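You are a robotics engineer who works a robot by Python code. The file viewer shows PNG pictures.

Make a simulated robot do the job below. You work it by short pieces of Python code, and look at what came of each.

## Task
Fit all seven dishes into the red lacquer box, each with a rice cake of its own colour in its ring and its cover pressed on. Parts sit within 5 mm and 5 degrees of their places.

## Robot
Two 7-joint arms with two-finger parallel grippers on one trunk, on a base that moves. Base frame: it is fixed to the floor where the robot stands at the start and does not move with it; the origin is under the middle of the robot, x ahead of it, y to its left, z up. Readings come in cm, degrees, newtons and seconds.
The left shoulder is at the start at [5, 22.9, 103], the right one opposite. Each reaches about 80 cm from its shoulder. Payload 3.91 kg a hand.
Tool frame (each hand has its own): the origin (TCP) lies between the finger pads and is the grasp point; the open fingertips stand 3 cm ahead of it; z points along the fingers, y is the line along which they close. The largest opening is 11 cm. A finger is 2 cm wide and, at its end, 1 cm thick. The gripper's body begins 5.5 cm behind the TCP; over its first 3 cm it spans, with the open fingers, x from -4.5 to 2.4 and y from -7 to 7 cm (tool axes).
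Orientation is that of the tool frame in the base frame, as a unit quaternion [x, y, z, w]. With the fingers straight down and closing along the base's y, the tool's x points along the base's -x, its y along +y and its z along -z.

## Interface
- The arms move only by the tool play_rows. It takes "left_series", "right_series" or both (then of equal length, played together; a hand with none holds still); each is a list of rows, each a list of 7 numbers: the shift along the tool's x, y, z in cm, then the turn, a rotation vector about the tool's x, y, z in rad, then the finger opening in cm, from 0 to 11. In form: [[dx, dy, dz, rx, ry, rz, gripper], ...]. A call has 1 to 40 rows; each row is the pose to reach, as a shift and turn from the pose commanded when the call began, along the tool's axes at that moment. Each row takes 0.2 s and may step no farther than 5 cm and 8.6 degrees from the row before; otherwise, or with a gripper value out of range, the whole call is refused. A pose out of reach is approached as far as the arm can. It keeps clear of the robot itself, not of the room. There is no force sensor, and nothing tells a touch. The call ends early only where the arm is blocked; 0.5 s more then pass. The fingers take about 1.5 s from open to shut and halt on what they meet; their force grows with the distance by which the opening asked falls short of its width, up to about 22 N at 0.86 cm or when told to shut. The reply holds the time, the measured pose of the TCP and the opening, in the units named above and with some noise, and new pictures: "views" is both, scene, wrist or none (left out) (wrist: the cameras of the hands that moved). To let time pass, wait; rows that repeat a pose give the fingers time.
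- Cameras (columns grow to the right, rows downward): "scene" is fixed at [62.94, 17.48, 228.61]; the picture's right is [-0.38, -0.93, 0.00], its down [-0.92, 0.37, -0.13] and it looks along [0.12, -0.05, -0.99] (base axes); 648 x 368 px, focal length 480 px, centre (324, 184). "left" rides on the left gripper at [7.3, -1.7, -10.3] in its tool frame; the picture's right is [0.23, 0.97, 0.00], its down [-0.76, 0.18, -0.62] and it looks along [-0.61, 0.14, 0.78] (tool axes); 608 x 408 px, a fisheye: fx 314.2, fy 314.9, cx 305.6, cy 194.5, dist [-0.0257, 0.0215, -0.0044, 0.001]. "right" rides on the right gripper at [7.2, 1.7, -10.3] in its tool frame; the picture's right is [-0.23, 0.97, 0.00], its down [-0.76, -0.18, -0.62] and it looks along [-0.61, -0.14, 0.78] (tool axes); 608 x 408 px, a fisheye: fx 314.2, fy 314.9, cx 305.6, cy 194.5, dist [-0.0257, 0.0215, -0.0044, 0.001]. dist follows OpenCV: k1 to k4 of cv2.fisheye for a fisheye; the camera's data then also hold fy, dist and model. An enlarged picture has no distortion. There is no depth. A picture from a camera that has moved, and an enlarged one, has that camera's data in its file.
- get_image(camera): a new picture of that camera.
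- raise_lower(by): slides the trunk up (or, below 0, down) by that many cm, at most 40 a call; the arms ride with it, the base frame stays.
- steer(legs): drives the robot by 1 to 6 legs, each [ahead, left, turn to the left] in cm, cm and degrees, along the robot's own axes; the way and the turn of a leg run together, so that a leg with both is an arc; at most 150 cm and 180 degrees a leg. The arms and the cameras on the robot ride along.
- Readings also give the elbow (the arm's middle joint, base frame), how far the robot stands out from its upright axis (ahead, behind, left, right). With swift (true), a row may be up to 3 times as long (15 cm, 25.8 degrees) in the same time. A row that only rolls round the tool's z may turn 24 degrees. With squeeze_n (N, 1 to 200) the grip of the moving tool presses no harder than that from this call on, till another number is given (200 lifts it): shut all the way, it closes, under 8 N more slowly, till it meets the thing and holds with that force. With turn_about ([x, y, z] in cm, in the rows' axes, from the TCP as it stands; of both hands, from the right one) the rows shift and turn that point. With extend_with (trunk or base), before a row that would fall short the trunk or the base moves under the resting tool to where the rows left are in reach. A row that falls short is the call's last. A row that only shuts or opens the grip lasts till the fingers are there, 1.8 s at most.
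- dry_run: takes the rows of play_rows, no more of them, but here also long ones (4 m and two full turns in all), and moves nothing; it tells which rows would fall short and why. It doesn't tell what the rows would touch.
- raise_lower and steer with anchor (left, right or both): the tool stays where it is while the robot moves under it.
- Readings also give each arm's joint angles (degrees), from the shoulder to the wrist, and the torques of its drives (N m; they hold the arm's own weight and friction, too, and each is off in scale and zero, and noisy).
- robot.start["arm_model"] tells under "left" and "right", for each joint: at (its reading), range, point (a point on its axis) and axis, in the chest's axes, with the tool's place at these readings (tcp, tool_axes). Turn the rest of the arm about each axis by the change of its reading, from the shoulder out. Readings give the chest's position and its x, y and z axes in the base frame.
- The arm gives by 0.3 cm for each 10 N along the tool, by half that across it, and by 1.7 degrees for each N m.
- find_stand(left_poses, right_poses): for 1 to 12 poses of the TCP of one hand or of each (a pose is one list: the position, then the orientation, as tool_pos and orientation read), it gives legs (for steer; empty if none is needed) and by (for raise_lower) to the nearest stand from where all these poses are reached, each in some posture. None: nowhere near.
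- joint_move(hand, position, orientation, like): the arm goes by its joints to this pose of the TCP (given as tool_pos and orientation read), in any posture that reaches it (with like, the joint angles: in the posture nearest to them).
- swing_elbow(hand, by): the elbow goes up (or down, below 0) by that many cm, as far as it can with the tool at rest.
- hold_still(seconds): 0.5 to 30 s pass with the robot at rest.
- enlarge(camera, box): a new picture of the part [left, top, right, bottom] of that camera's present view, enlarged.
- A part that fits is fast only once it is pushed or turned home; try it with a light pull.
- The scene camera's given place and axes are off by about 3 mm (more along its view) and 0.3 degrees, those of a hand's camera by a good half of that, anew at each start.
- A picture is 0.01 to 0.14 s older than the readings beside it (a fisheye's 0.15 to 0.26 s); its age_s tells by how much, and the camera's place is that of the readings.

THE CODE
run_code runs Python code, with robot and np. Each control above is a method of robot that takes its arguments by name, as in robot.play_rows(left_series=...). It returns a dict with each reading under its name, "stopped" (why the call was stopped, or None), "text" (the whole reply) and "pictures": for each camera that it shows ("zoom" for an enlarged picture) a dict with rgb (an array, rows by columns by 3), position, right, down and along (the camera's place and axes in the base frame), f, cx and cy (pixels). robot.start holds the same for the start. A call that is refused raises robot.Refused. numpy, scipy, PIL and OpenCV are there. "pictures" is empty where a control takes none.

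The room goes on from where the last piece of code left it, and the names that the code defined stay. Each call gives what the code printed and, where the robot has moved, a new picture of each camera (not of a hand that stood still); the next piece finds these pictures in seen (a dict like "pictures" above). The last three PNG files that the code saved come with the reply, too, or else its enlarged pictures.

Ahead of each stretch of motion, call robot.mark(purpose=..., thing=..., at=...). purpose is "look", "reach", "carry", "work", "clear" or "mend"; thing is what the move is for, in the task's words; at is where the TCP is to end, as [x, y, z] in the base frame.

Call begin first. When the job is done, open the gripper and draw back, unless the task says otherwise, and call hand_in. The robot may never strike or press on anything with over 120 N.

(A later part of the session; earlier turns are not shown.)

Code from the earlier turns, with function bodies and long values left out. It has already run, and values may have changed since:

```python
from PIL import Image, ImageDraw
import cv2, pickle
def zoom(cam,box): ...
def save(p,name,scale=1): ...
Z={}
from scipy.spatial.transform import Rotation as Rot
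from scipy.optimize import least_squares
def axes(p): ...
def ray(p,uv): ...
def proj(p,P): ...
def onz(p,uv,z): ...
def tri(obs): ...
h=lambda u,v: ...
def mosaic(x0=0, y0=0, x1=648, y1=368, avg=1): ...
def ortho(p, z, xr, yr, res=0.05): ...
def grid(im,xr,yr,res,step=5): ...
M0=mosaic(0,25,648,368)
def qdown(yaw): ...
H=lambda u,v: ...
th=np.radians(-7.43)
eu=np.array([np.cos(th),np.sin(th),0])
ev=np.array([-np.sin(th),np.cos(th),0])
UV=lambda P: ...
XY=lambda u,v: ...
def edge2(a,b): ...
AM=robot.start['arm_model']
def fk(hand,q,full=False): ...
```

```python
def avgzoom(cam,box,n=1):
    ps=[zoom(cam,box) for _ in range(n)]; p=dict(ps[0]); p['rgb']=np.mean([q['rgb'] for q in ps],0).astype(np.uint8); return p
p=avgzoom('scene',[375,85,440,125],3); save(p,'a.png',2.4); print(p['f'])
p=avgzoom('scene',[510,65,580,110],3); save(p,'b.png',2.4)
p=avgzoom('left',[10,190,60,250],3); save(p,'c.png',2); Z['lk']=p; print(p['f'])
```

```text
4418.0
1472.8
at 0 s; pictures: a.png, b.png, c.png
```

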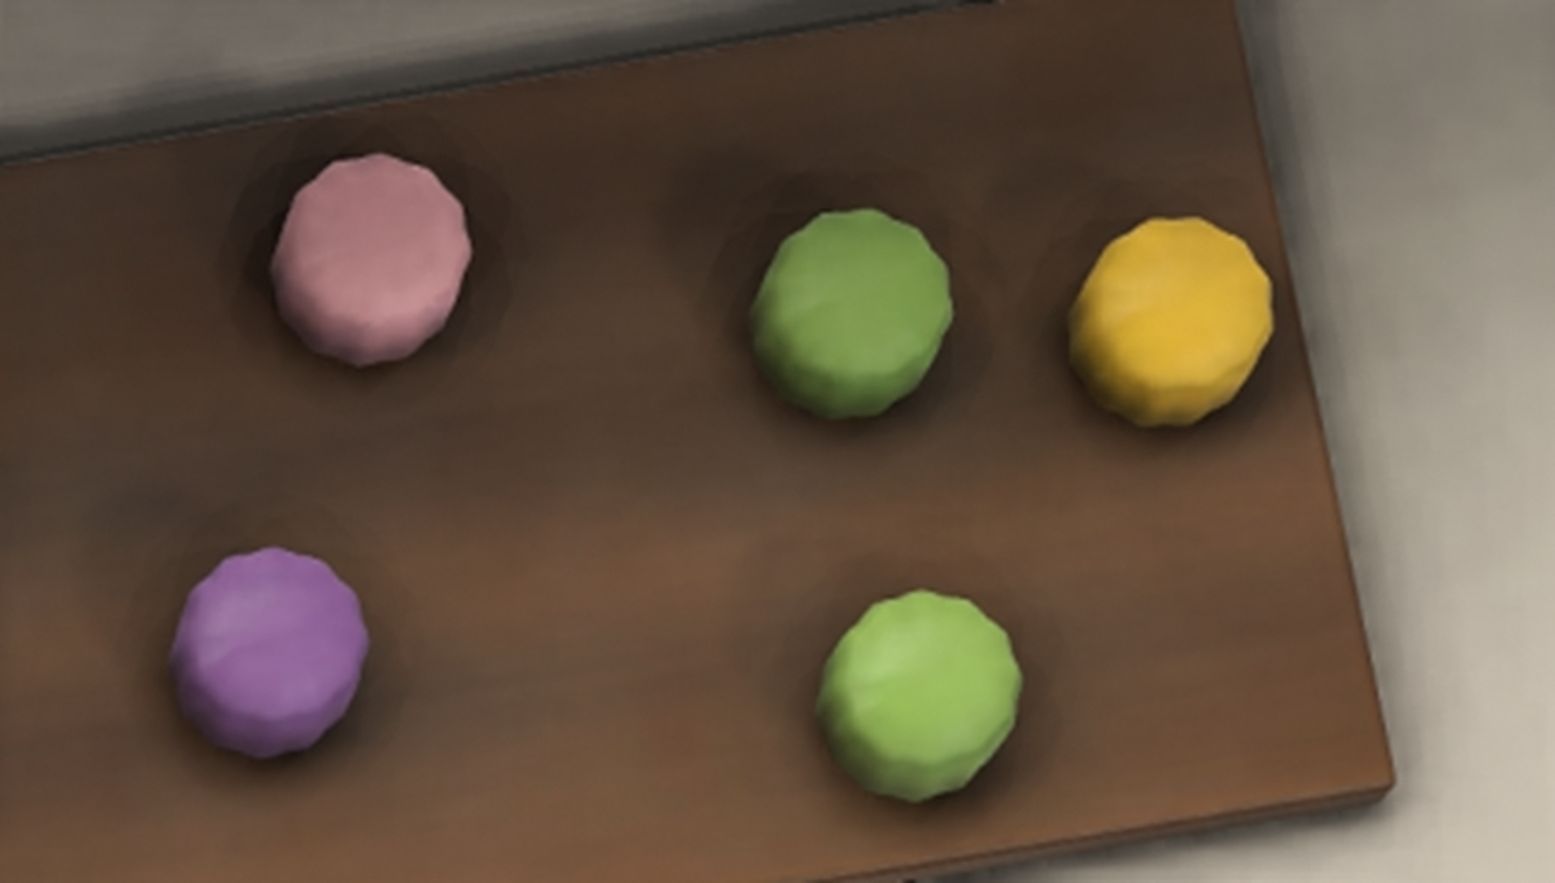

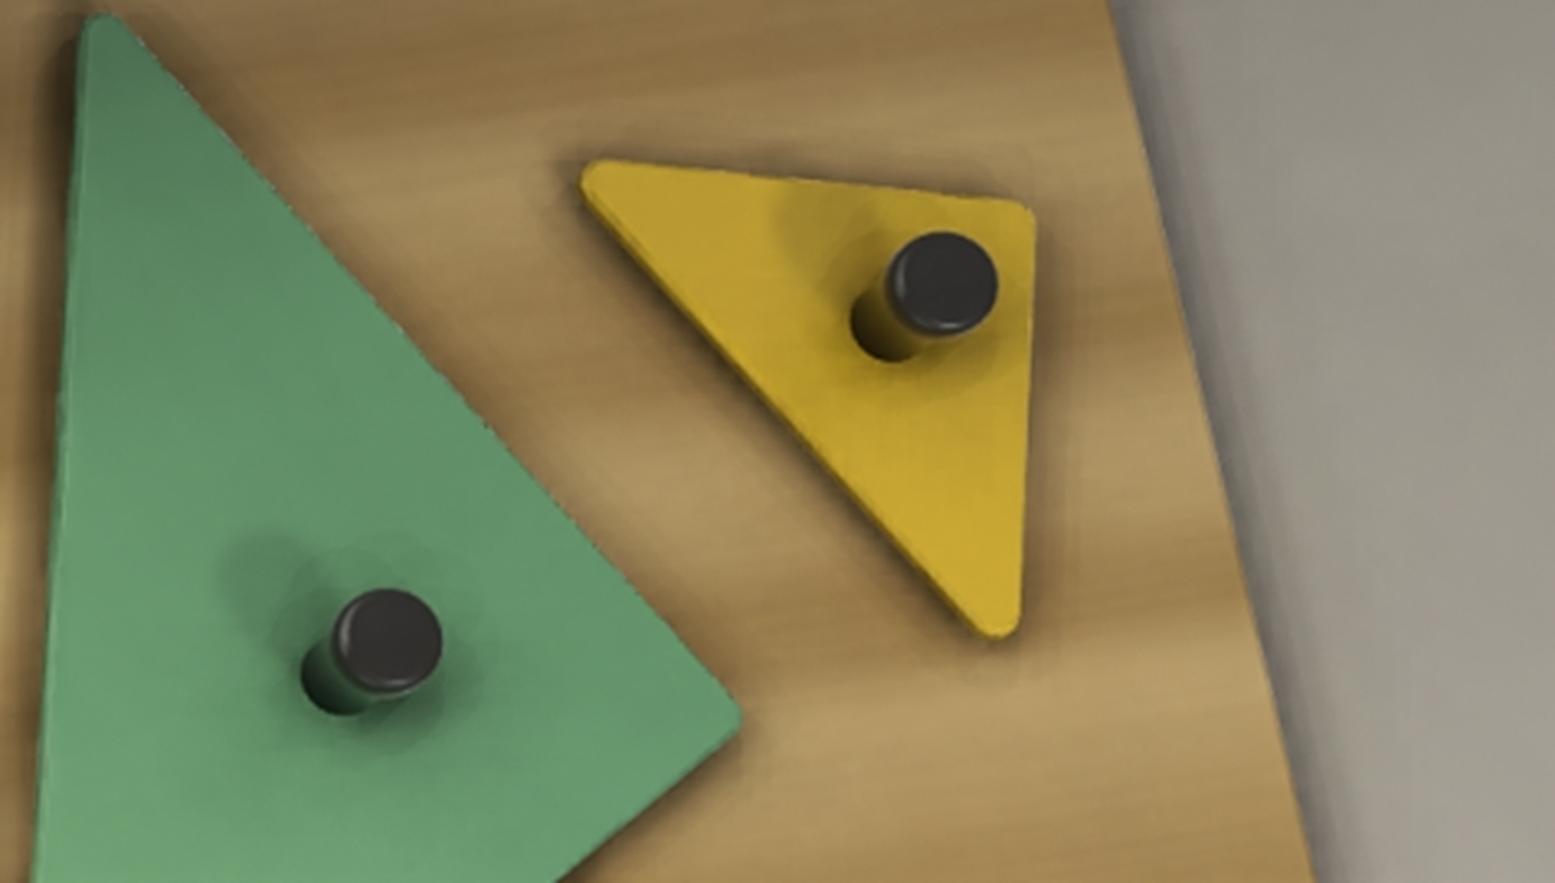

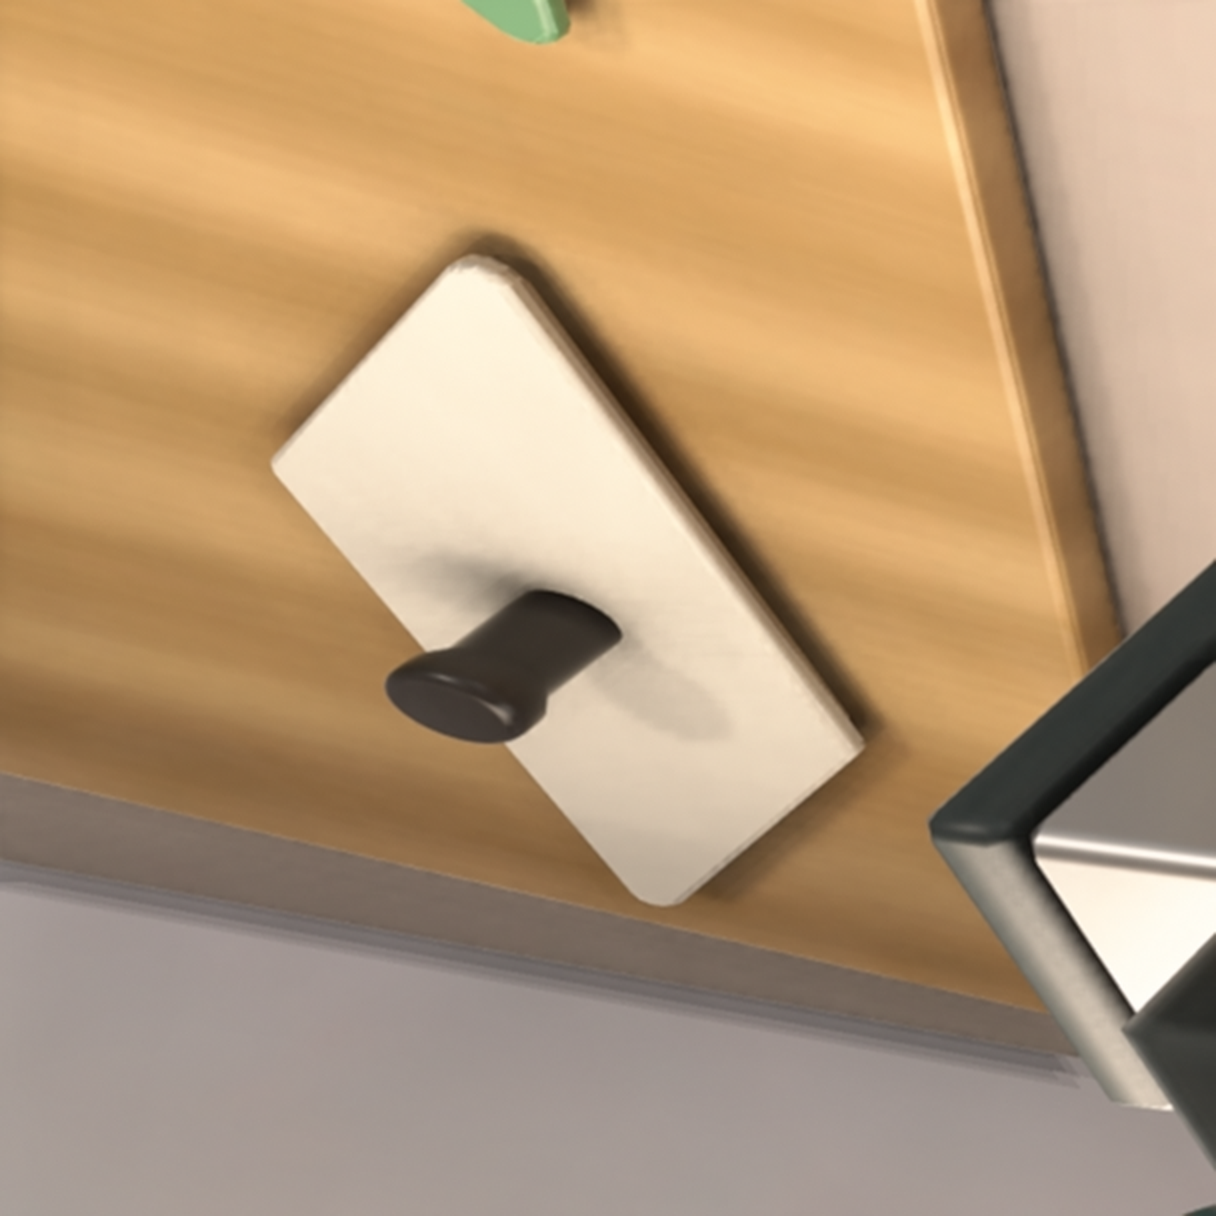

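```python
# camera corrections: 3 shifts (cm) and 3 turns (deg), both in the camera's own axes
CAL={'scene':np.zeros(6),'left':np.zeros(6),'right':np.zeros(6)}
def corr(p,c):
    if isinstance(c,str): c=CAL[c]
    A=axes(p); q=dict(p); q['position']=np.array(p['position'])+c[:3]@A
    A2=Rot.from_rotvec(np.radians(c[3:])).as_matrix().T@A
    q['right'],q['down'],q['along']=A2; return q
sc=lambda k,u,v:('scene',Z[k],H(u+.5,v+.5)); lf=lambda k,u,v:('left',Z[k],H(u+.5,v+.5)); rt=lambda k,u,v:('right',Z[k],H(u+.5,v+.5))
PT={
'box_nr':[sc('box',966,500),lf('l1',358,491),rt('r1',326,588)],
'box_nl':[sc('box',527,668),lf('l1',1056,650),rt('r1',997,483)],
'ctray':[sc('box',1121,447),lf('l1',101,392),rt('r1',86,586)],
'dtray1':[sc('left',1256,433),lf('l2',452,274)],'dtray2':[sc('left',537,618),lf('l2',954,453)],
'floor':[('scene',M0,proj(M0,[9.3,-12.05,8])[0]),lf('lfull',441,80),rt('rfull',674,268)],
'floor2':[lf('lfull',441,80),rt('rfull',674,268)],
'wknob':[sc('ss',435,505),lf('lk',448,702)],
'wc1':[sc('ss',365,488),lf('lk',862,746)],'wc2':[sc('ss',487,539),lf('lk',273,464)],
'pink':[sc('left',790,438),lf('l2',714,511)],'pink2':[sc('left',946,484),lf('l2',709,432)],'pink3':[sc('left',1000,321),lf('l2',495,498)],'pink4':[sc('left',844,277),lf('l2',512,567)],
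}
del PT['floor2']
for n,a,b in [('wn',(1198,372),(458,397)),('wf',(977,102),(282,601)),('wr',(1173,216),(299,490)),('wl',(1005,255),(419,527)),('yn',(637,512),(850,526)),('yl',(497,469),(848,587)),('yf',(548,321),(670,632)),('gn',(658,398),(714,571)),('gl',(518,110),(481,713))]:
    PT[n]=[sc('left',*a),lf('l2',*b)]
names=list(PT); X0=np.array([tri([(p,uv) for c,p,uv in PT[n]])[0] for n in names])
rimn=['pink','pink2','pink3','pink4','wn','wf','wr','wl','yn','yl','yf','gn','gl']
def res(x):
    C={'scene':x[:6],'left':x[6:12],'right':x[12:18]}; X=x[18:].reshape(-1,3); r=[]
    for n,P in zip(names,X):
        for c,p,uv in PT[n]:
            q=corr(p,C[c]); r+=list(np.cross(P-q['position'],ray(q,uv)[0])/0.08)
    r+=list(x[:6]/[.25,.25,.5,.25,.25,.25])+list(x[6:12]/([.15]*3+[.17]*3))+list(x[12:18]/([.15]*3+[.17]*3))
    zz=np.array([X[names.index(n),2] for n in rimn]); r+=list((zz-zz.mean())/0.05)
    r.append(X[names.index('floor'),2]/0.1); r.append((X[0,2]-X[1,2])/0.03)
    return np.array(r)
s=least_squares(res,np.r_[np.zeros(18),X0.ravel()],loss='soft_l1')
print(s.cost,s.x[:18].reshape(3,6).round(2))
for n,P in zip(names,s.x[18:].reshape(-1,3)): print(n,P.round(2))
CAL['scene']=s.x[:6].copy(); CAL['left']=s.x[6:12].copy(); CAL['right']=s.x[12:18].copy()
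Mc=corr(M0,'scene')
for P in [(69.3,120,74.3),(53.65,0,74.3),(42.7,-84,74.3)]:
    Q=onz(Mc,proj(M0,P),74.5)[0]; print(Q,UV(Q))
```

```text
12.046760081933455 [[ 0.17 -0.18 -0.11  0.41 -0.22  0.02]
 [ 0.04  0.1  -0.09 -0.04  0.01 -0.01]
 [ 0.01 -0.2   0.11 -0.1  -0.03 -0.13]]
box_nr [ 57.22 -24.9   76.93]
box_nl [57.73 -0.85 76.93]
ctray [ 56.65 -34.15  74.84]
dtray1 [64.47 60.56 74.8 ]
dtray2 [69.35 96.05 74.8 ]
floor [ 9.380e+00 -1.303e+01  1.000e-02]
wknob [ 89.29 -48.84  77.57]
wc1 [ 92.45 -46.16  75.16]
wc2 [ 86.43 -51.76  75.56]
pink [72.58 80.37 78.37]
pink2 [67.75 74.15 78.37]
pink3 [74.02 69.2  78.38]
pink4 [78.83 75.45 78.35]
wn [68.2  61.17 78.38]
wf [84.3  66.71 78.34]
wr [75.59 59.77 78.37]
wl [76.9  67.9  78.36]
yn [72.1  88.24 78.36]
yl [76.47 93.85 78.36]
yf [82.2  89.38 78.35]
gn [76.77 85.62 78.36]
gl [92.3  87.57 78.34]
[ 70.63730149 119.9697949   74.5       ] [ 54.53032965 128.09692892]
[ 5.50013978e+01 -6.89507884e-02  7.45000000e+01] [54.54849983  7.04412383]
[ 44.08944836 -83.87961558  74.5       ] [ 54.56613235 -77.47390894]
at 0 s; pictures: none, as the robot has not moved
```

```python
from scipy.optimize import minimize
from scipy.ndimage import map_coordinates
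SH=dict(S=24.0,g=0.2,w=0.3)
def ideal(kind,S=None):
    S=S or SH['S']; q=S/4
    if kind in 'LMT':
        leg={'L':S/2**.5,'M':S/2,'T':S/8**.5}[kind]; r=leg*(1-.5**.5); hh=leg*.5**.5
        return np.array([[r*2**.5,0],[-r,hh],[-r,-hh]])
    if kind=='Q': a=q*.5**.5; return np.array([[a,-a],[a,a],[-a,a],[-a,-a]])
    if kind=='P': return (np.array([[0,0],[1,1],[1,3],[0,2.]])-[.5,1.5])*q
    if kind=='B': a=S/2; return np.array([[a,-a],[a,a],[-a,a],[-a,-a]])
def inset(V,d):
    n=len(V); E=np.roll(V,-1,0)-V; E=E/np.linalg.norm(E,axis=1)[:,None]; N=np.c_[E[:,1],-E[:,0]]
    c=(N*V).sum(1)-d
    return np.array([np.linalg.solve(N[[i-1,i]],c[[i-1,i]]) for i in range(n)])
def R2(a): a=np.radians(a); return np.array([[np.cos(a),-np.sin(a)],[np.sin(a),np.cos(a)]])
def place(V,pose): return V@R2(pose[2]).T+np.array(pose[:2])
def epts(V,step=0.15,m=0.9,edges=None):
    P=[];N=[];I=[]
    for i in range(len(V)):
        if edges is not None and i not in edges: continue
        a,b=V[i],V[(i+1)%len(V)]; L=np.linalg.norm(b-a); e=(b-a)/L; n=max(int((L-2*m)/step),3)
        t=np.linspace(m,L-m,n); P.append(a+t[:,None]*e); N.append(np.tile([e[1],-e[0]],(n,1))); I+= [i]*n
    return np.vstack(P),np.vstack(N),np.array(I)
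def posefrom(kind,pts):
    V=inset(ideal(kind),SH['g']+0.1); pts=np.array(pts,float); a=V-V.mean(0); b=pts-pts.mean(0)
    ang=np.degrees(np.arctan2((a[:,0]*b[:,1]-a[:,1]*b[:,0]).sum(),(a*b).sum()))
    c=pts.mean(0)-R2(ang)@V.mean(0); return np.r_[c,ang]
def grads(p,sig):
    c=p.setdefault('_g',{})
    if sig not in c:
        im=cv2.GaussianBlur(np.sqrt(p['rgb'].astype(np.float32)+8)*10,(0,0),sig)
        c[sig]=np.dstack([cv2.Sobel(im,cv2.CV_32F,1,0,ksize=1),cv2.Sobel(im,cv2.CV_32F,0,1,ksize=1)])*sig
    return c[sig]
def bil(G,uv):
    u=uv[:,0]-.5; v=uv[:,1]-.5; ok=(u>=0)&(v>=0)&(u<G.shape[1]-1)&(v<G.shape[0]-1)
    u=np.where(ok,u,0);v=np.where(ok,v,0); i=v.astype(int);j=u.astype(int);a=(v-i)[:,None];b=(u-j)[:,None]
    return (G[i,j]*(1-a)*(1-b)+G[i+1,j]*a*(1-b)+G[i,j+1]*(1-a)*b+G[i+1,j+1]*a*b)*ok[:,None]
def energy(p,P3,T3,sig):
    uv=proj(p,P3); t=proj(p,P3+0.05*T3)-uv; t/=np.linalg.norm(t,axis=1)[:,None]+1e-12
    g=bil(grads(p,sig),uv); d=-g[:,:3]*t[:,1:]+g[:,3:]*t[:,:1]
    return np.sqrt(np.linalg.norm(d,axis=1)+0.5)
def model3(kind,pose,z,insets,S=None):
    Ps=[];Ts=[]
    for d in insets:
        P,N,I=epts(inset(ideal(kind,S),d)); P=place(P,pose); N=N@R2(pose[2]).T
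        Ps.append(np.c_[P,np.full(len(P),z)]); Ts.append(np.c_[-N[:,1],N[:,0],np.zeros(len(N))])
    return np.vstack(Ps),np.vstack(Ts)
def nm(f,x0,st,it=600):
    x0=np.array(x0,float); s=minimize(f,x0,method='Nelder-Mead',options=dict(initial_simplex=np.vstack([x0,x0+np.diag(st)]),xatol=2e-3,fatol=1e-5,maxfev=it)); return s.x,s.fun
def fitpose(p,kind,pose,z,insets,sigs=(4,2,1.0)):
    x=np.array(pose,float)
    for sg in sigs: x,f=nm(lambda x:-energy(p,*model3(kind,x,z,insets),sg).mean(),x,[.03*sg,.03*sg,.3*sg])
    return x
def overlay(p,z,items,xr,yr,res=0.04):
    im=np.ascontiguousarray(ortho(p,z,xr,yr,res))
    for V,col in items:
        V=np.array(V)
        if V.shape[1]==3: V=onz(p,proj(p,V),z)[:,:2]
        uv=np.c_[(yr[1]-V[:,1])/res-.5,(xr[1]-V[:,0])/res-.5]
        cv2.polylines(im,[np.round(uv*16).astype(np.int32)],True,col,1,cv2.LINE_AA,4)
    return im
KIND=dict(G1='L',G2='L',PU='M',Y1='T',Y2='T',PK='Q',WH='P')
raw=dict(G1=[(96.3,78.7),(106.2,66.1),(109.2,88.2)],G2=[(91.1,87.6),(75.3,85.6),(93.0,71.8)],PU=[(94.6,60.0),(105.5,58.8),(96.3,71.0)],
 Y1=[(91.6,64.2),(87.0,70.1),(85.4,59.7)],Y2=[(75.3,94.0),(70.7,88.0),(81.1,89.3)],PK=[(77.7,75.5),(71.3,80.5),(66.3,74.0),(72.7,69.1)],WH=[(83.1,66.7),(75.5,68.0),(66.8,61.1),(74.4,59.8)])
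ZR=78.36; M0['_g']={}; Mc=corr(M0,'scene')
def ccw(P):
    P=np.array(P); a=(P[:,0]*np.roll(P[:,1],-1)-P[:,1]*np.roll(P[:,0],-1)).sum()
    return P if a>0 else P[[0]+list(range(len(P)-1,0,-1))]
DISH={}
for k,v in raw.items():
    P=onz(Mc,proj(M0,np.c_[v,np.full(len(v),78.4)]),ZR)[:,:2]
    x=posefrom(KIND[k],ccw(P)); x=fitpose(Mc,KIND[k],x,ZR,[.2,.5],(2,1.0))
    y,f=nm(lambda y:-energy(Mc,*model3(KIND[k],y[:3],ZR,y[3:]),1.0).mean(),np.r_[x,.2,.5],[.03,.03,.3,.03,.03])
    DISH[k]=y[:3]; print(k,x.round(2),y.round(3))
xr=(62,114);yr=(55,100)
save(overlay(Mc,ZR,[(place(inset(ideal(KIND[k]),d),DISH[k]),(255,0,0)) for k in DISH for d in (.2,.5)],xr,yr),'a.png')
```

```text
G1 [104.42  77.82 173.45] [104.632  77.909 172.037   0.24    0.24 ]
G2 [88.42 82.59 52.02] [88.422 82.587 52.022  0.19   0.497]
PU [  99.63   62.89 -142.92] [  99.637   62.896 -142.92     0.199    0.491]
Y1 [89.95 64.68 -7.98] [89.947 64.684 -7.978  0.191  0.503]
Y2 [76.93 91.06 97.12] [76.925 91.06  97.114  0.197  0.505]
PK [73.11 74.83 52.12] [73.098 74.836 51.974  0.214  0.531]
WH [ 76.22  64.1  127.1 ] [ 76.234  64.116 127.084   0.212   0.554]
at 0 s; pictures: a.png
```

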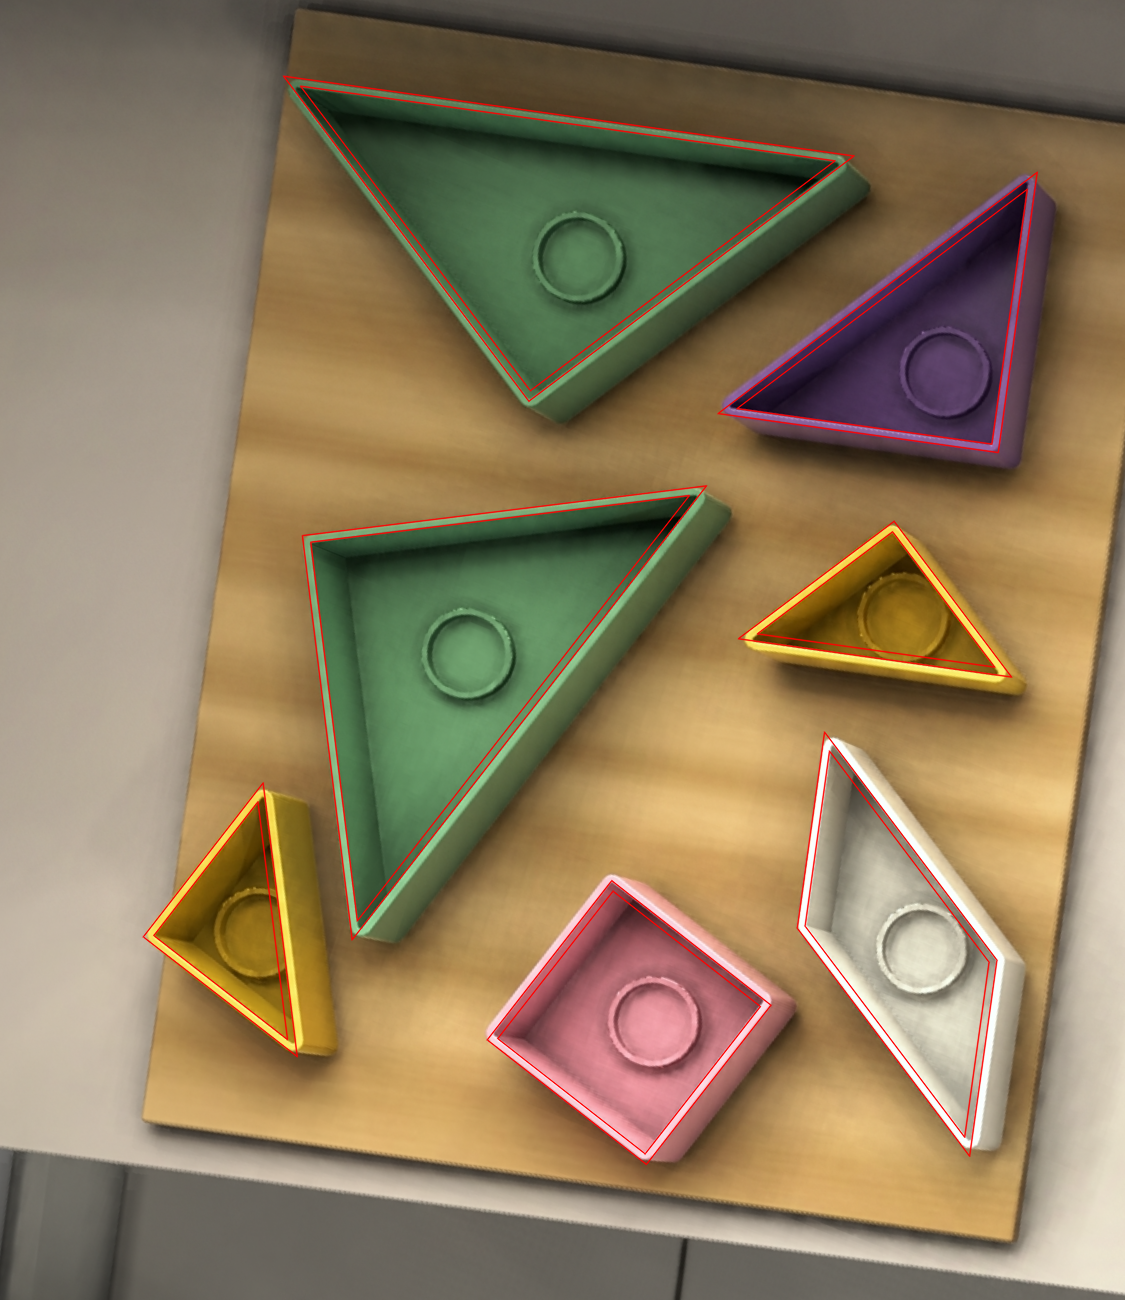

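```python
for k,v in raw.items():
    P=onz(Mc,proj(M0,np.c_[v,np.full(len(v),78.4)]),ZR)[:,:2]
    x=posefrom(KIND[k],ccw(P)); x=fitpose(Mc,KIND[k],x,ZR,[.05,.35],(2,1.0))
    y,f=nm(lambda y:-energy(Mc,*model3(KIND[k],y[:3],ZR,y[3:]),0.8).mean(),np.r_[x,.05,.35],[.03,.03,.3,.03,.03])
    DISH[k]=y[:3]; print(k,x.round(2),y.round(3))
xr=(62,114);yr=(55,100)
save(overlay(Mc,ZR,[(place(inset(ideal(KIND[k]),d),DISH[k]),(255,0,0)) for k in DISH for d in (.05,.35)],xr,yr),'a.png')
ZB=76.93
# box: gold line
bx=np.array([69.5,-13.1,-1.2])
def prof(p,V,z,i,s,m=2):
    P,N,I=epts(V,0.1,m,[i]); Q=P[None]+s[:,None,None]*N[None]
    uv=proj(p,np.c_[Q.reshape(-1,2),np.full(Q.size//2,z)])
    return bil(p['rgb'].astype(np.float32),uv).reshape(len(s),-1,3)
def gold(p,pose,z,half=12.65):
    s=np.arange(-.4,.4,.01); A=[];b=[]
    V=place(ideal('B',2*half),pose)
    for i in range(4):
        pr=prof(p,V,z,i,s,1.5); n=pr.shape[1]
        for c in np.array_split(np.arange(n),6):
            g=pr[:,c,1].mean(1); g=np.clip(g-(g.max()+np.median(g))/2,0,None); off=(g*s).sum()/g.sum()
            P,N,I=epts(V,0.1,1.5,[i]); Pm=P[c].mean(0)-pose[:2]; N=N[0]
            A.append([N[0],N[1],np.radians(1)*(-Pm[1]*N[0]+Pm[0]*N[1]),1]); b.append(off)
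    d=np.linalg.lstsq(np.array(A),np.array(b),rcond=None)[0]
    return pose+d[:3],half+d[3],np.std(np.array(A)@d-b)
hf=12.65
for _ in range(3): bx,hf,e=gold(Mc,bx,ZB,hf)
print(bx,hf,e); BOX=bx
import matplotlib; matplotlib.use('Agg'); import matplotlib.pyplot as plt
s=np.arange(-1.5,2,.01); fig,ax=plt.subplots(4,1,figsize=(11,10))
for i in range(4):
    pr=prof(Mc,place(ideal('B',24),BOX),ZB,i,s).mean(1)
    for c,col in enumerate('rgb'): ax[i].plot(s+12,pr[:,c],col)
    ax[i].grid(); ax[i].set_xticks(np.arange(10.6,14,.2))
plt.tight_layout(); plt.savefig('b.png')
```

```text
G1 [104.46  77.93 172.05] [1.04458e+02 7.79310e+01 1.72049e+02 6.40000e-02 3.60000e-01]
G2 [88.31 82.44 52.02] [8.8311e+01 8.2442e+01 5.2017e+01 6.1000e-02 3.6600e-01]
PU [  99.78   63.   -142.92] [ 9.97760e+01  6.30060e+01 -1.42947e+02  7.30000e-02  3.67000e-01]
Y1 [89.77 64.71 -7.95] [ 8.9770e+01  6.4711e+01 -7.9400e+00  6.9000e-02  3.7300e-01]
Y2 [76.95 90.88 97.08] [7.6947e+01 9.0879e+01 9.7121e+01 6.5000e-02 3.7700e-01]
PK [73.32 74.87 51.98] [7.3321e+01 7.4865e+01 5.1984e+01 5.5000e-02 3.7200e-01]
WH [ 76.27  63.94 127.09] [7.62820e+01 6.39430e+01 1.27085e+02 4.90000e-02 3.82000e-01]
[ 69.65731963 -13.22965298  -1.27837049] 12.702746460434266 0.004531336007201917
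Traceback (most recent call last):
  File "code15", line 30, in <module>
    import matplotlib; matplotlib.use('Agg'); import matplotlib.pyplot as plt
    ^^^^^^^^^^^^^^^^^
ModuleNotFoundError: No module named 'matplotlib'
at 0 s; pictures: a.png
```

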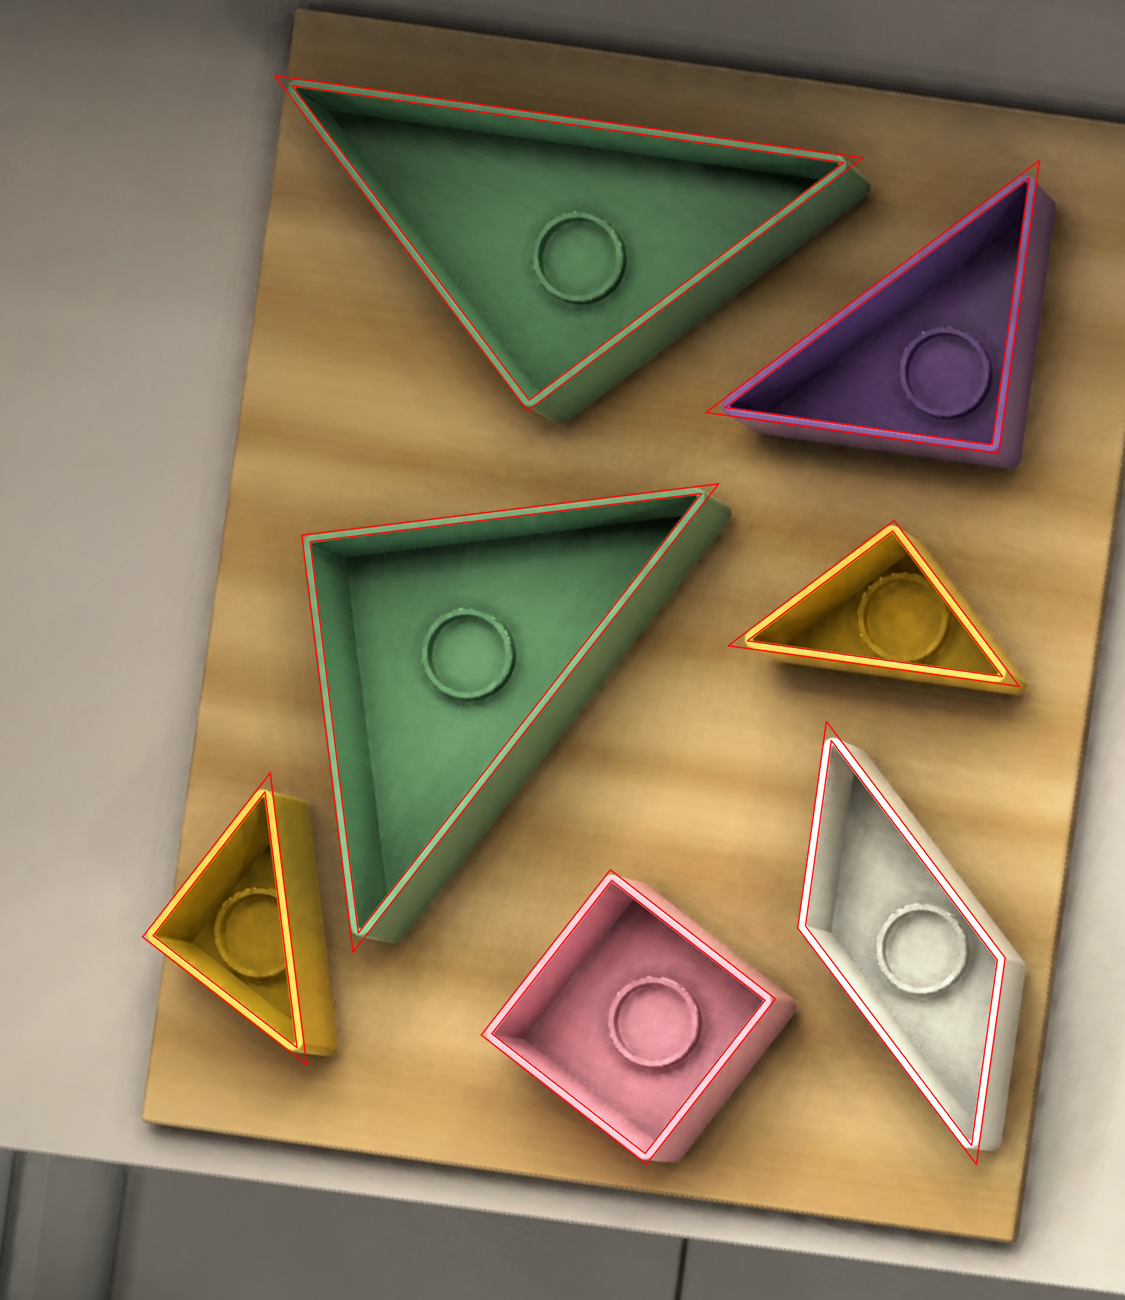

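```python
np.set_printoptions(suppress=True,precision=3,linewidth=160)
def plot(curves,xs,name,size=(1100,260),xt=0.2):
    W,Hh=size; im=Image.new('RGB',(W,Hh*len(curves)),'white'); d=ImageDraw.Draw(im)
    X=lambda x:(x-xs[0])/(xs[-1]-xs[0])*(W-1)
    for k,c in enumerate(curves):
        for t in np.arange(np.ceil(xs[0]/xt)*xt,xs[-1],xt):
            d.line([(X(t),k*Hh),(X(t),k*Hh+Hh)],fill=(220,220,220)); d.text((X(t)+2,k*Hh+2),'%.1f'%t,fill='black')
        d.line([(0,k*Hh),(W,k*Hh)],fill='black')
        for j,col in enumerate(['red','green','blue']): d.line([(X(x),k*Hh+Hh-1-v) for x,v in zip(xs,c[:,j])],fill=col)
    im.save(name)
s=np.arange(-1.5,2,.01)
plot([prof(Mc,place(ideal('B',24),BOX),ZB,i,s).mean(1) for i in range(4)],s+12,'a.png')
L1=corr(Z['l1'],'left')
xr=(54,72);yr=(-29,3)
save(overlay(L1,ZB,[(place(ideal('B',d),BOX),(0,0,255)) for d in (24.2,25.4,26.6)],xr,yr,0.025),'b.png')
xr=(54,86);yr=(-29,3)
save(overlay(Mc,ZB,[(place(ideal('B',d),BOX),(0,0,255)) for d in (24.2,26.6)],xr,yr,0.025),'c.png')
```

```text
at 0 s; pictures: a.png, b.png, c.png
```

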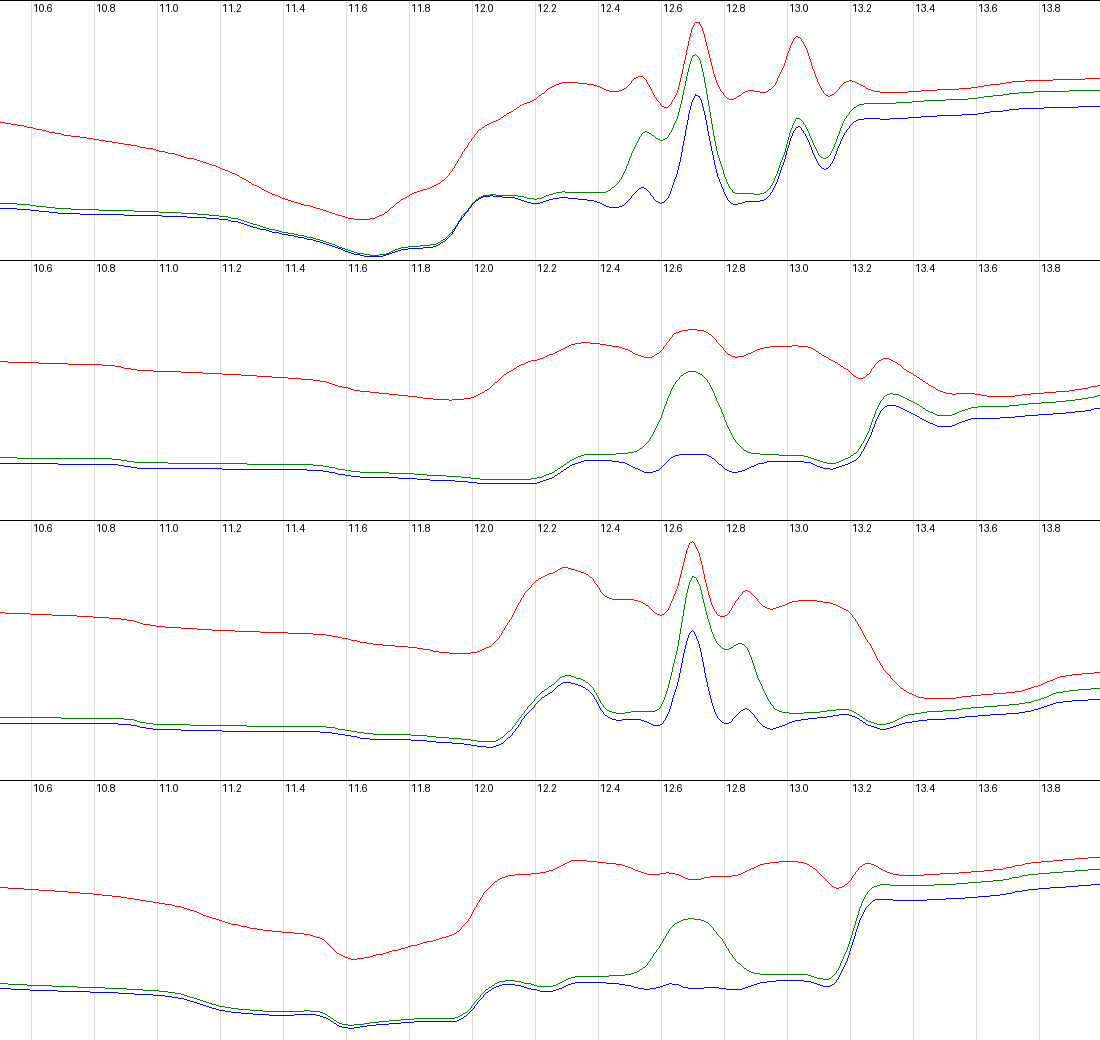

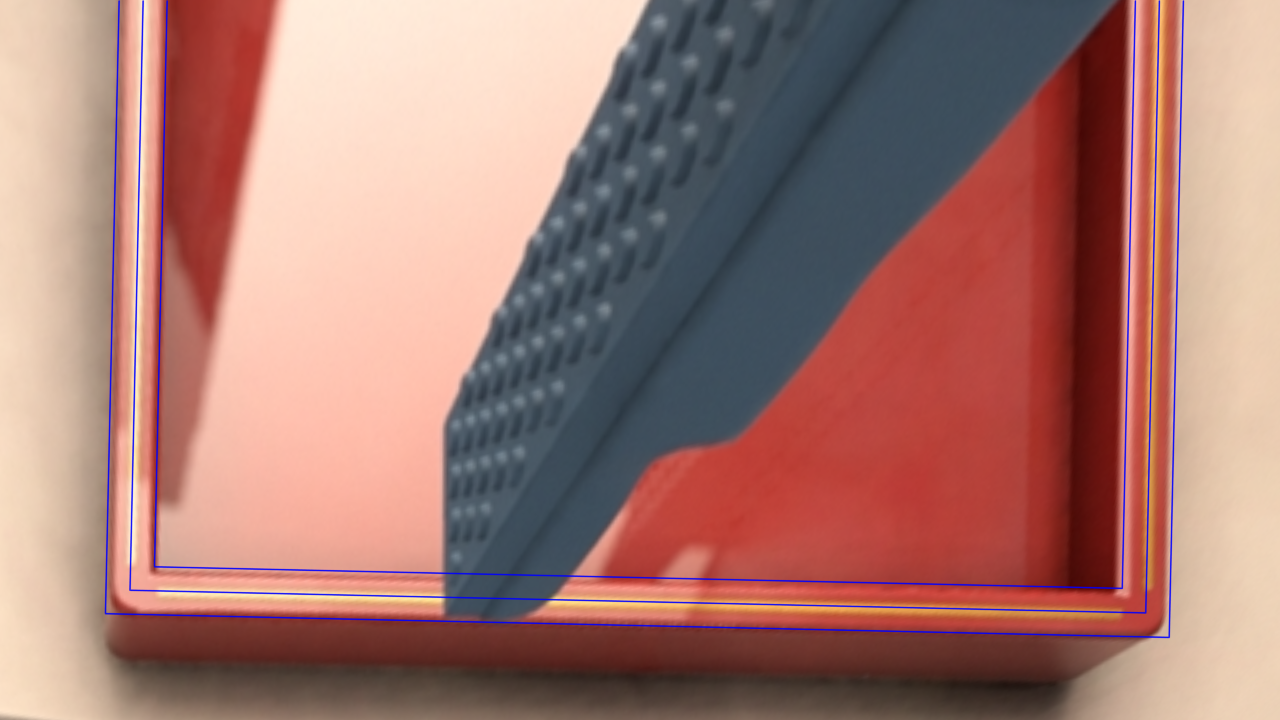

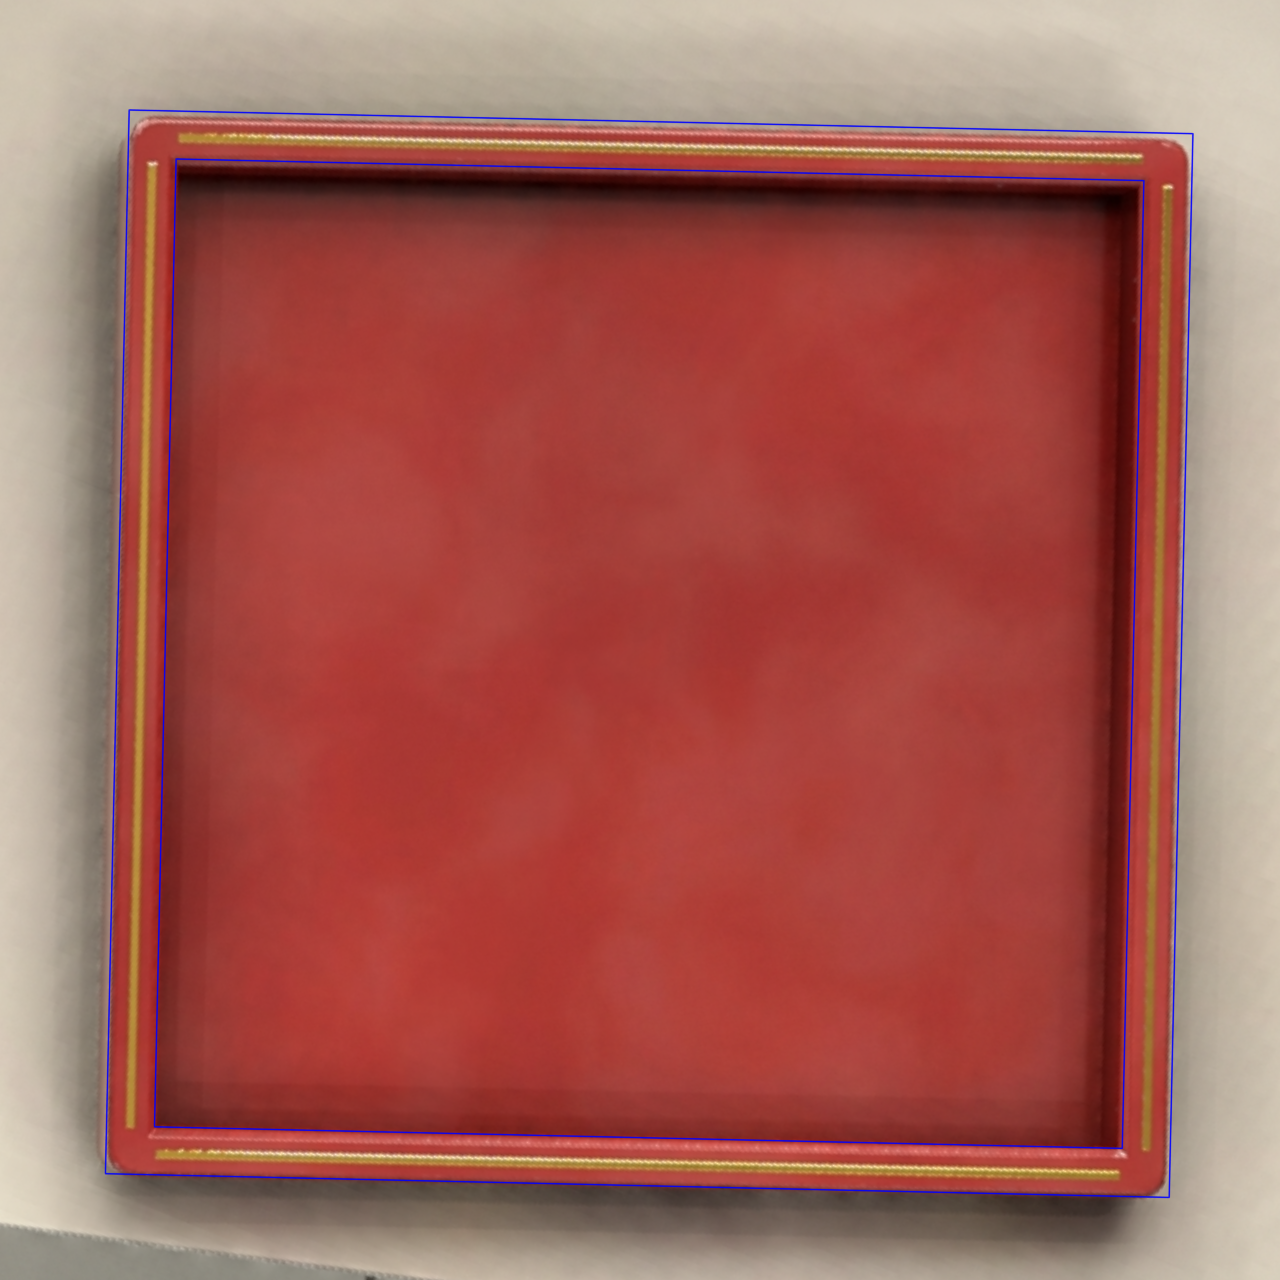

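```python
SH.update(g=0.065,w=0.305); INS=[0.06,0.37]
BOX=np.array([69.60,-13.22,-1.28])
RD=Rot.from_quat([0,1,0,0])
def Rof(yaw,lean=0): return Rot.from_euler('z',yaw,degrees=True)*Rot.from_euler('y',-lean,degrees=True)*RD
LAY=dict(LA=('L',[(2,2),(4,0),(4,4)]),LB=('L',[(2,2),(0,0),(4,0)]),M=('M',[(0,4),(0,2),(2,4)]),T1=('T',[(3,3),(4,4),(2,4)]),T2=('T',[(2,2),(1,3),(1,1)]),
         Q=('Q',[(2,2),(3,3),(2,4),(1,3)]),P=('P',[(0,0),(1,1),(1,3),(0,2)]))
def rigid(V,W):
    a=V-V.mean(0); b=W-W.mean(0); ang=np.degrees(np.arctan2((a[:,0]*b[:,1]-a[:,1]*b[:,0]).sum(),(a*b).sum()))
    c=W.mean(0)-R2(ang)@V.mean(0); assert np.abs(place(V,np.r_[c,ang])-W).max()<1e-6; return np.r_[c,ang]
def comp(a,b): return np.r_[np.array(a[:2])+R2(a[2])@np.array(b[:2]),a[2]+b[2]]
def inv(a): return np.r_[-R2(-a[2])@np.array(a[:2]),-a[2]]
wrap=lambda a:(a+180)%360-180
SLOT={k:comp([0,0,90],rigid(ideal(kd),(np.array(v,float)-2)*6)) for k,(kd,v) in LAY.items()}   # in the box's frame
ASG=dict(G1='LB',G2='LA',Y2='T1',WH='P',Y1='T2',PK='Q',PU='M')
def wallframe(kind,edge,flip,along=0):
    # tool (x,y,yaw) in the dish's frame: on the wall's middle, abreast of the centre of mass
    V=inset(ideal(kind),0.215); a,b=V[edge],V[(edge+1)%len(V)]; e=(b-a)/np.linalg.norm(b-a)
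    p=a+e*(np.dot(V.mean(0)-a,e)+along); return np.r_[p,np.degrees(np.arctan2(e[1],e[0]))+(180 if flip else 0)]
def ik(hand,P,Rm,q0,base=None,iters=60):
    lo,hi=np.array(AM[hand]['range']).T; q=np.array(q0,float)
    for _ in range(iters):
        p,T,pts,axs=fk(hand,q,True); e=np.r_[(P-p)/30,Rot.from_matrix(Rm@T.T).as_rotvec()]
        if np.abs(e).max()<1e-4: break
        J=np.vstack([np.cross(axs,p-pts).T/30,axs.T]); Ji=J.T@np.linalg.inv(J@J.T+1e-3*np.eye(6))
        m=(q-(lo+hi)/2)/((hi-lo)/2); g=-0.03*m**9
        q=np.clip(q+np.degrees(np.clip(Ji@e+(np.eye(7)-Ji@J)@g,-.2,.2)),lo,hi)
    return q,np.abs(e).max()
def stand(u,v,hd): return np.r_[XY(u,v),hd-7.43]
def inchest(st,w,zc=103):
    Rb=Rot.from_euler('z',st[2],degrees=True)
    return Rb.inv().apply(np.array(w[:3])-[st[0],st[1],zc]),(Rb.inv()*Rof(*w[3:5])).as_matrix()
S1,S2,S3=stand(23,43.7,-45),stand(23.2,35.7,-45),stand(23.2,26,-45)
def sh(st): return comp(st,[5,22.9,0])[:2]
for k,edge,sp,sq in [('G1',0,S1,S2),('G1',2,S1,S2),('G2',2,S2,S2),('Y2',2,S2,S2),('WH',1,S3,S3),('WH',3,S3,S3),('Y1',0,S3,S3),('PK',0,S3,S3),('PK',1,S3,S3),('PK',2,S3,S3),('PK',3,S3,S3),('PU',0,S3,S3),('PU',2,S3,S3)]:
    g=wallframe(KIND[k],edge,0); a=comp(DISH[k],g); b=comp(comp(BOX,SLOT[ASG[k]]),g)
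    da=a[:2]-sh(sp); db=b[:2]-sh(sq)
    fa=np.degrees(np.arctan2(da[1],da[0])-np.arccos(min(1,np.hypot(*da)/61.1))); fb=np.degrees(np.arctan2(db[1],db[0])-np.arccos(min(1,np.hypot(*db)/61.1)))
    print(k,edge,a.round(1),b.round(1),'reach %.1f %.1f'%(np.hypot(*da),np.hypot(*db)),'q7 %.0f %.0f'%(wrap(a[2]-fa-180),wrap(b[2]-fb-180)),'flip %.0f %.0f'%(wrap(a[2]-fa),wrap(b[2]-fb)))
items=[(place(inset(ideal(KIND[k]),.065),comp(BOX,SLOT[ASG[k]])),(255,255,255)) for k in ASG]
save(overlay(Mc,ZB,items,(54,86),(-29,3),0.05),'a.png'); print(SLOT)
```

```text
G1 0 [101.1  74.5 307. ] [ 73.6 -17.1 313.7] reach 56.8 64.5 q7 123 -159 flip -57 21
G1 2 [102.1  82.1 217. ] [ 73.8  -9.5 223.7] reach 61.3 57.6 q7 6 128 flip -174 -52
G2 2 [93.1 82.4 97. ] [ 65.9  -9.  313.7] reach 59.7 54.2 q7 -113 -127 flip 67 53
Y2 2 [ 78.6  92.5 142.1] [61.6 -8.9 43.7] reach 58.3 52.8 q7 -80 -30 flip 100 150
WH 1 [ 74.6  66.2 217.1] [ 72.5 -19.5 178.7] reach 43.0 57.9 q7 31 82 flip -149 -98
WH 3 [78.  61.7 37.1] [ 72.3 -25.1  -1.3] reach 42.0 62.9 q7 -140 -114 flip 40 66
Y1 0 [ 91.4  66.3 127.1] [ 67.7 -15.3 223.7] reach 55.2 52.1 q7 -65 142 flip 115 -38
PK 0 [ 75.8  78.  142. ] [ 66.5 -10.3 133.7] reach 53.3 47.1 q7 -67 60 flip 113 -120
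PK 1 [ 70.1  77.3 232. ] [ 60.8 -10.2 223.7] reach 50.0 45.0 q7 24 159 flip -156 -21
PK 2 [ 70.8  71.7 -38. ] [ 60.7 -15.9 -46.3] reach 45.3 50.4 q7 125 -117 flip -55 63
PK 3 [76.5 72.4 52. ] [ 66.4 -16.   43.7] reach 49.0 52.3 q7 -145 -36 flip 35 144
PU 0 [99.8 59.7 -7.9] [ 61.3 -24.8 358.7] reach 58.7 59.2 q7 161 -90 flip -19 90
PU 2 [ 96.6  63.9 -97.9] [ 57.6 -21.  268.7] reach 58.1 54.7 q7 68 -165 flip -112 15
{'LA': array([  0.   ,   7.029, 270.   ]), 'LB': array([  7.029,  -0.   , 180.   ]), 'M': array([ -8.485,  -8.485, 225.   ]), 'T1': array([-9.515,  6.   ,  0.   ]), 'T2': array([-0.   , -3.515, 90.   ]), 'Q': array([-6.,  0., 45.]), 'P': array([ 3., -9., 90.])}
at 0 s; pictures: a.png
```

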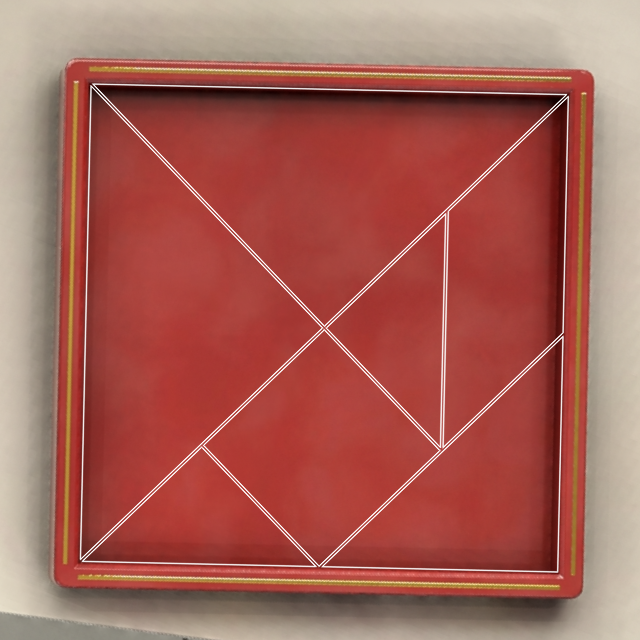

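```python
ST={'r':robot.start}
def rd(r):
    ST['r']=r; return r
def baseleg(cur,tgt):
    d=comp(inv(cur),tgt); a=np.radians(wrap(d[2]))
    V=np.eye(2) if abs(a)<1e-6 else np.array([[np.sin(a),-(1-np.cos(a))],[1-np.cos(a),np.sin(a)]])/a
    return [float(x) for x in np.r_[np.linalg.solve(V,d[:2]),wrap(d[2])]]
def show(r):
    q=Rot.from_quat(r['left_orientation']); M=(q*RD.inv()); e=M.as_euler('ZYX',degrees=True)
    b=r['robot x, y, heading']
    print('t',r['time'],'stopped',r['stopped'],'tcp',np.round(r['left_tool_pos'],2),'yaw/lean/roll',np.round([e[0],-e[1],e[2]],2),'gap',r['left_finger_gap'],'\n q',r['left_joint angles'],'elbow',r['left_elbow'],'base',b,'uv',UV(b).round(2),'chest z',r['chest position'][2])
S1=stand(22.8,41.6,-50)
leg=baseleg([0,0,0],S1); print(S1,leg)
g=comp(DISH['G2'],wallframe('L',2,0))
robot.mark(purpose='reach',thing='large green dish',at=[float(g[0]),float(g[1]),79.4])
r=rd(robot.steer(legs=[leg])); print(r['text']); show(r)
```

```text
[ 27.988  38.302 -57.43 ] [6.408550102842764, 49.06729440661579, -57.43000000000001]
time: 4.8
left_tool_pos: [57.01, 0.14, 100.12]
left_orientation: [0.476, 0.879, 0.0, -0.001]
left_finger_gap: 11.01
left_joint angles: [104.9, 15.3, -81.5, 78.5, -78.0, 104.8, -114.1]
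left_joint torques: [14.31, 1.58, 5.93, -1.12, -0.09, 0.07, 0.11]
left_elbow: [71.12, 25.43, 110.98]
right_tool_pos: [20.2, -9.01, 100.0]
right_orientation: [0.477, 0.879, 0.0, 0.0]
right_finger_gap: 10.99
right_joint angles: [-10.8, 123.6, 25.1, 115.9, 124.7, -85.5, 35.2]
right_joint torques: [6.27, 7.8, 3.04, -3.59, 0.16, 0.08, 0.01]
right_elbow: [-7.11, 3.75, 120.22]
trunk travel left (down, up): [-25.0, 25.3]
robot x, y, heading: [27.56, 38.39, -56.9]
stands out: [52.4, 29.5, 35.6, 55.7]
chest position: [27.84, 38.46, 102.98]
chest axes: [[0.5455, -0.8381, 0.0002], [0.8381, 0.5455, -0.0001], [0.0, 0.0002, 1.0]]
cut short: leg 1
t 4.8 stopped None tcp [ 57.01   0.14 100.12] yaw/lean/roll [-56.87  -0.1   -0.05] gap 11.01 
 q [104.9, 15.3, -81.5, 78.5, -78.0, 104.8, -114.1] elbow [71.12, 25.43, 110.98] base [27.56, 38.39, -56.9] uv [22.36 41.63] chest z 102.98
at 5 s; pictures: scene, right, left
```

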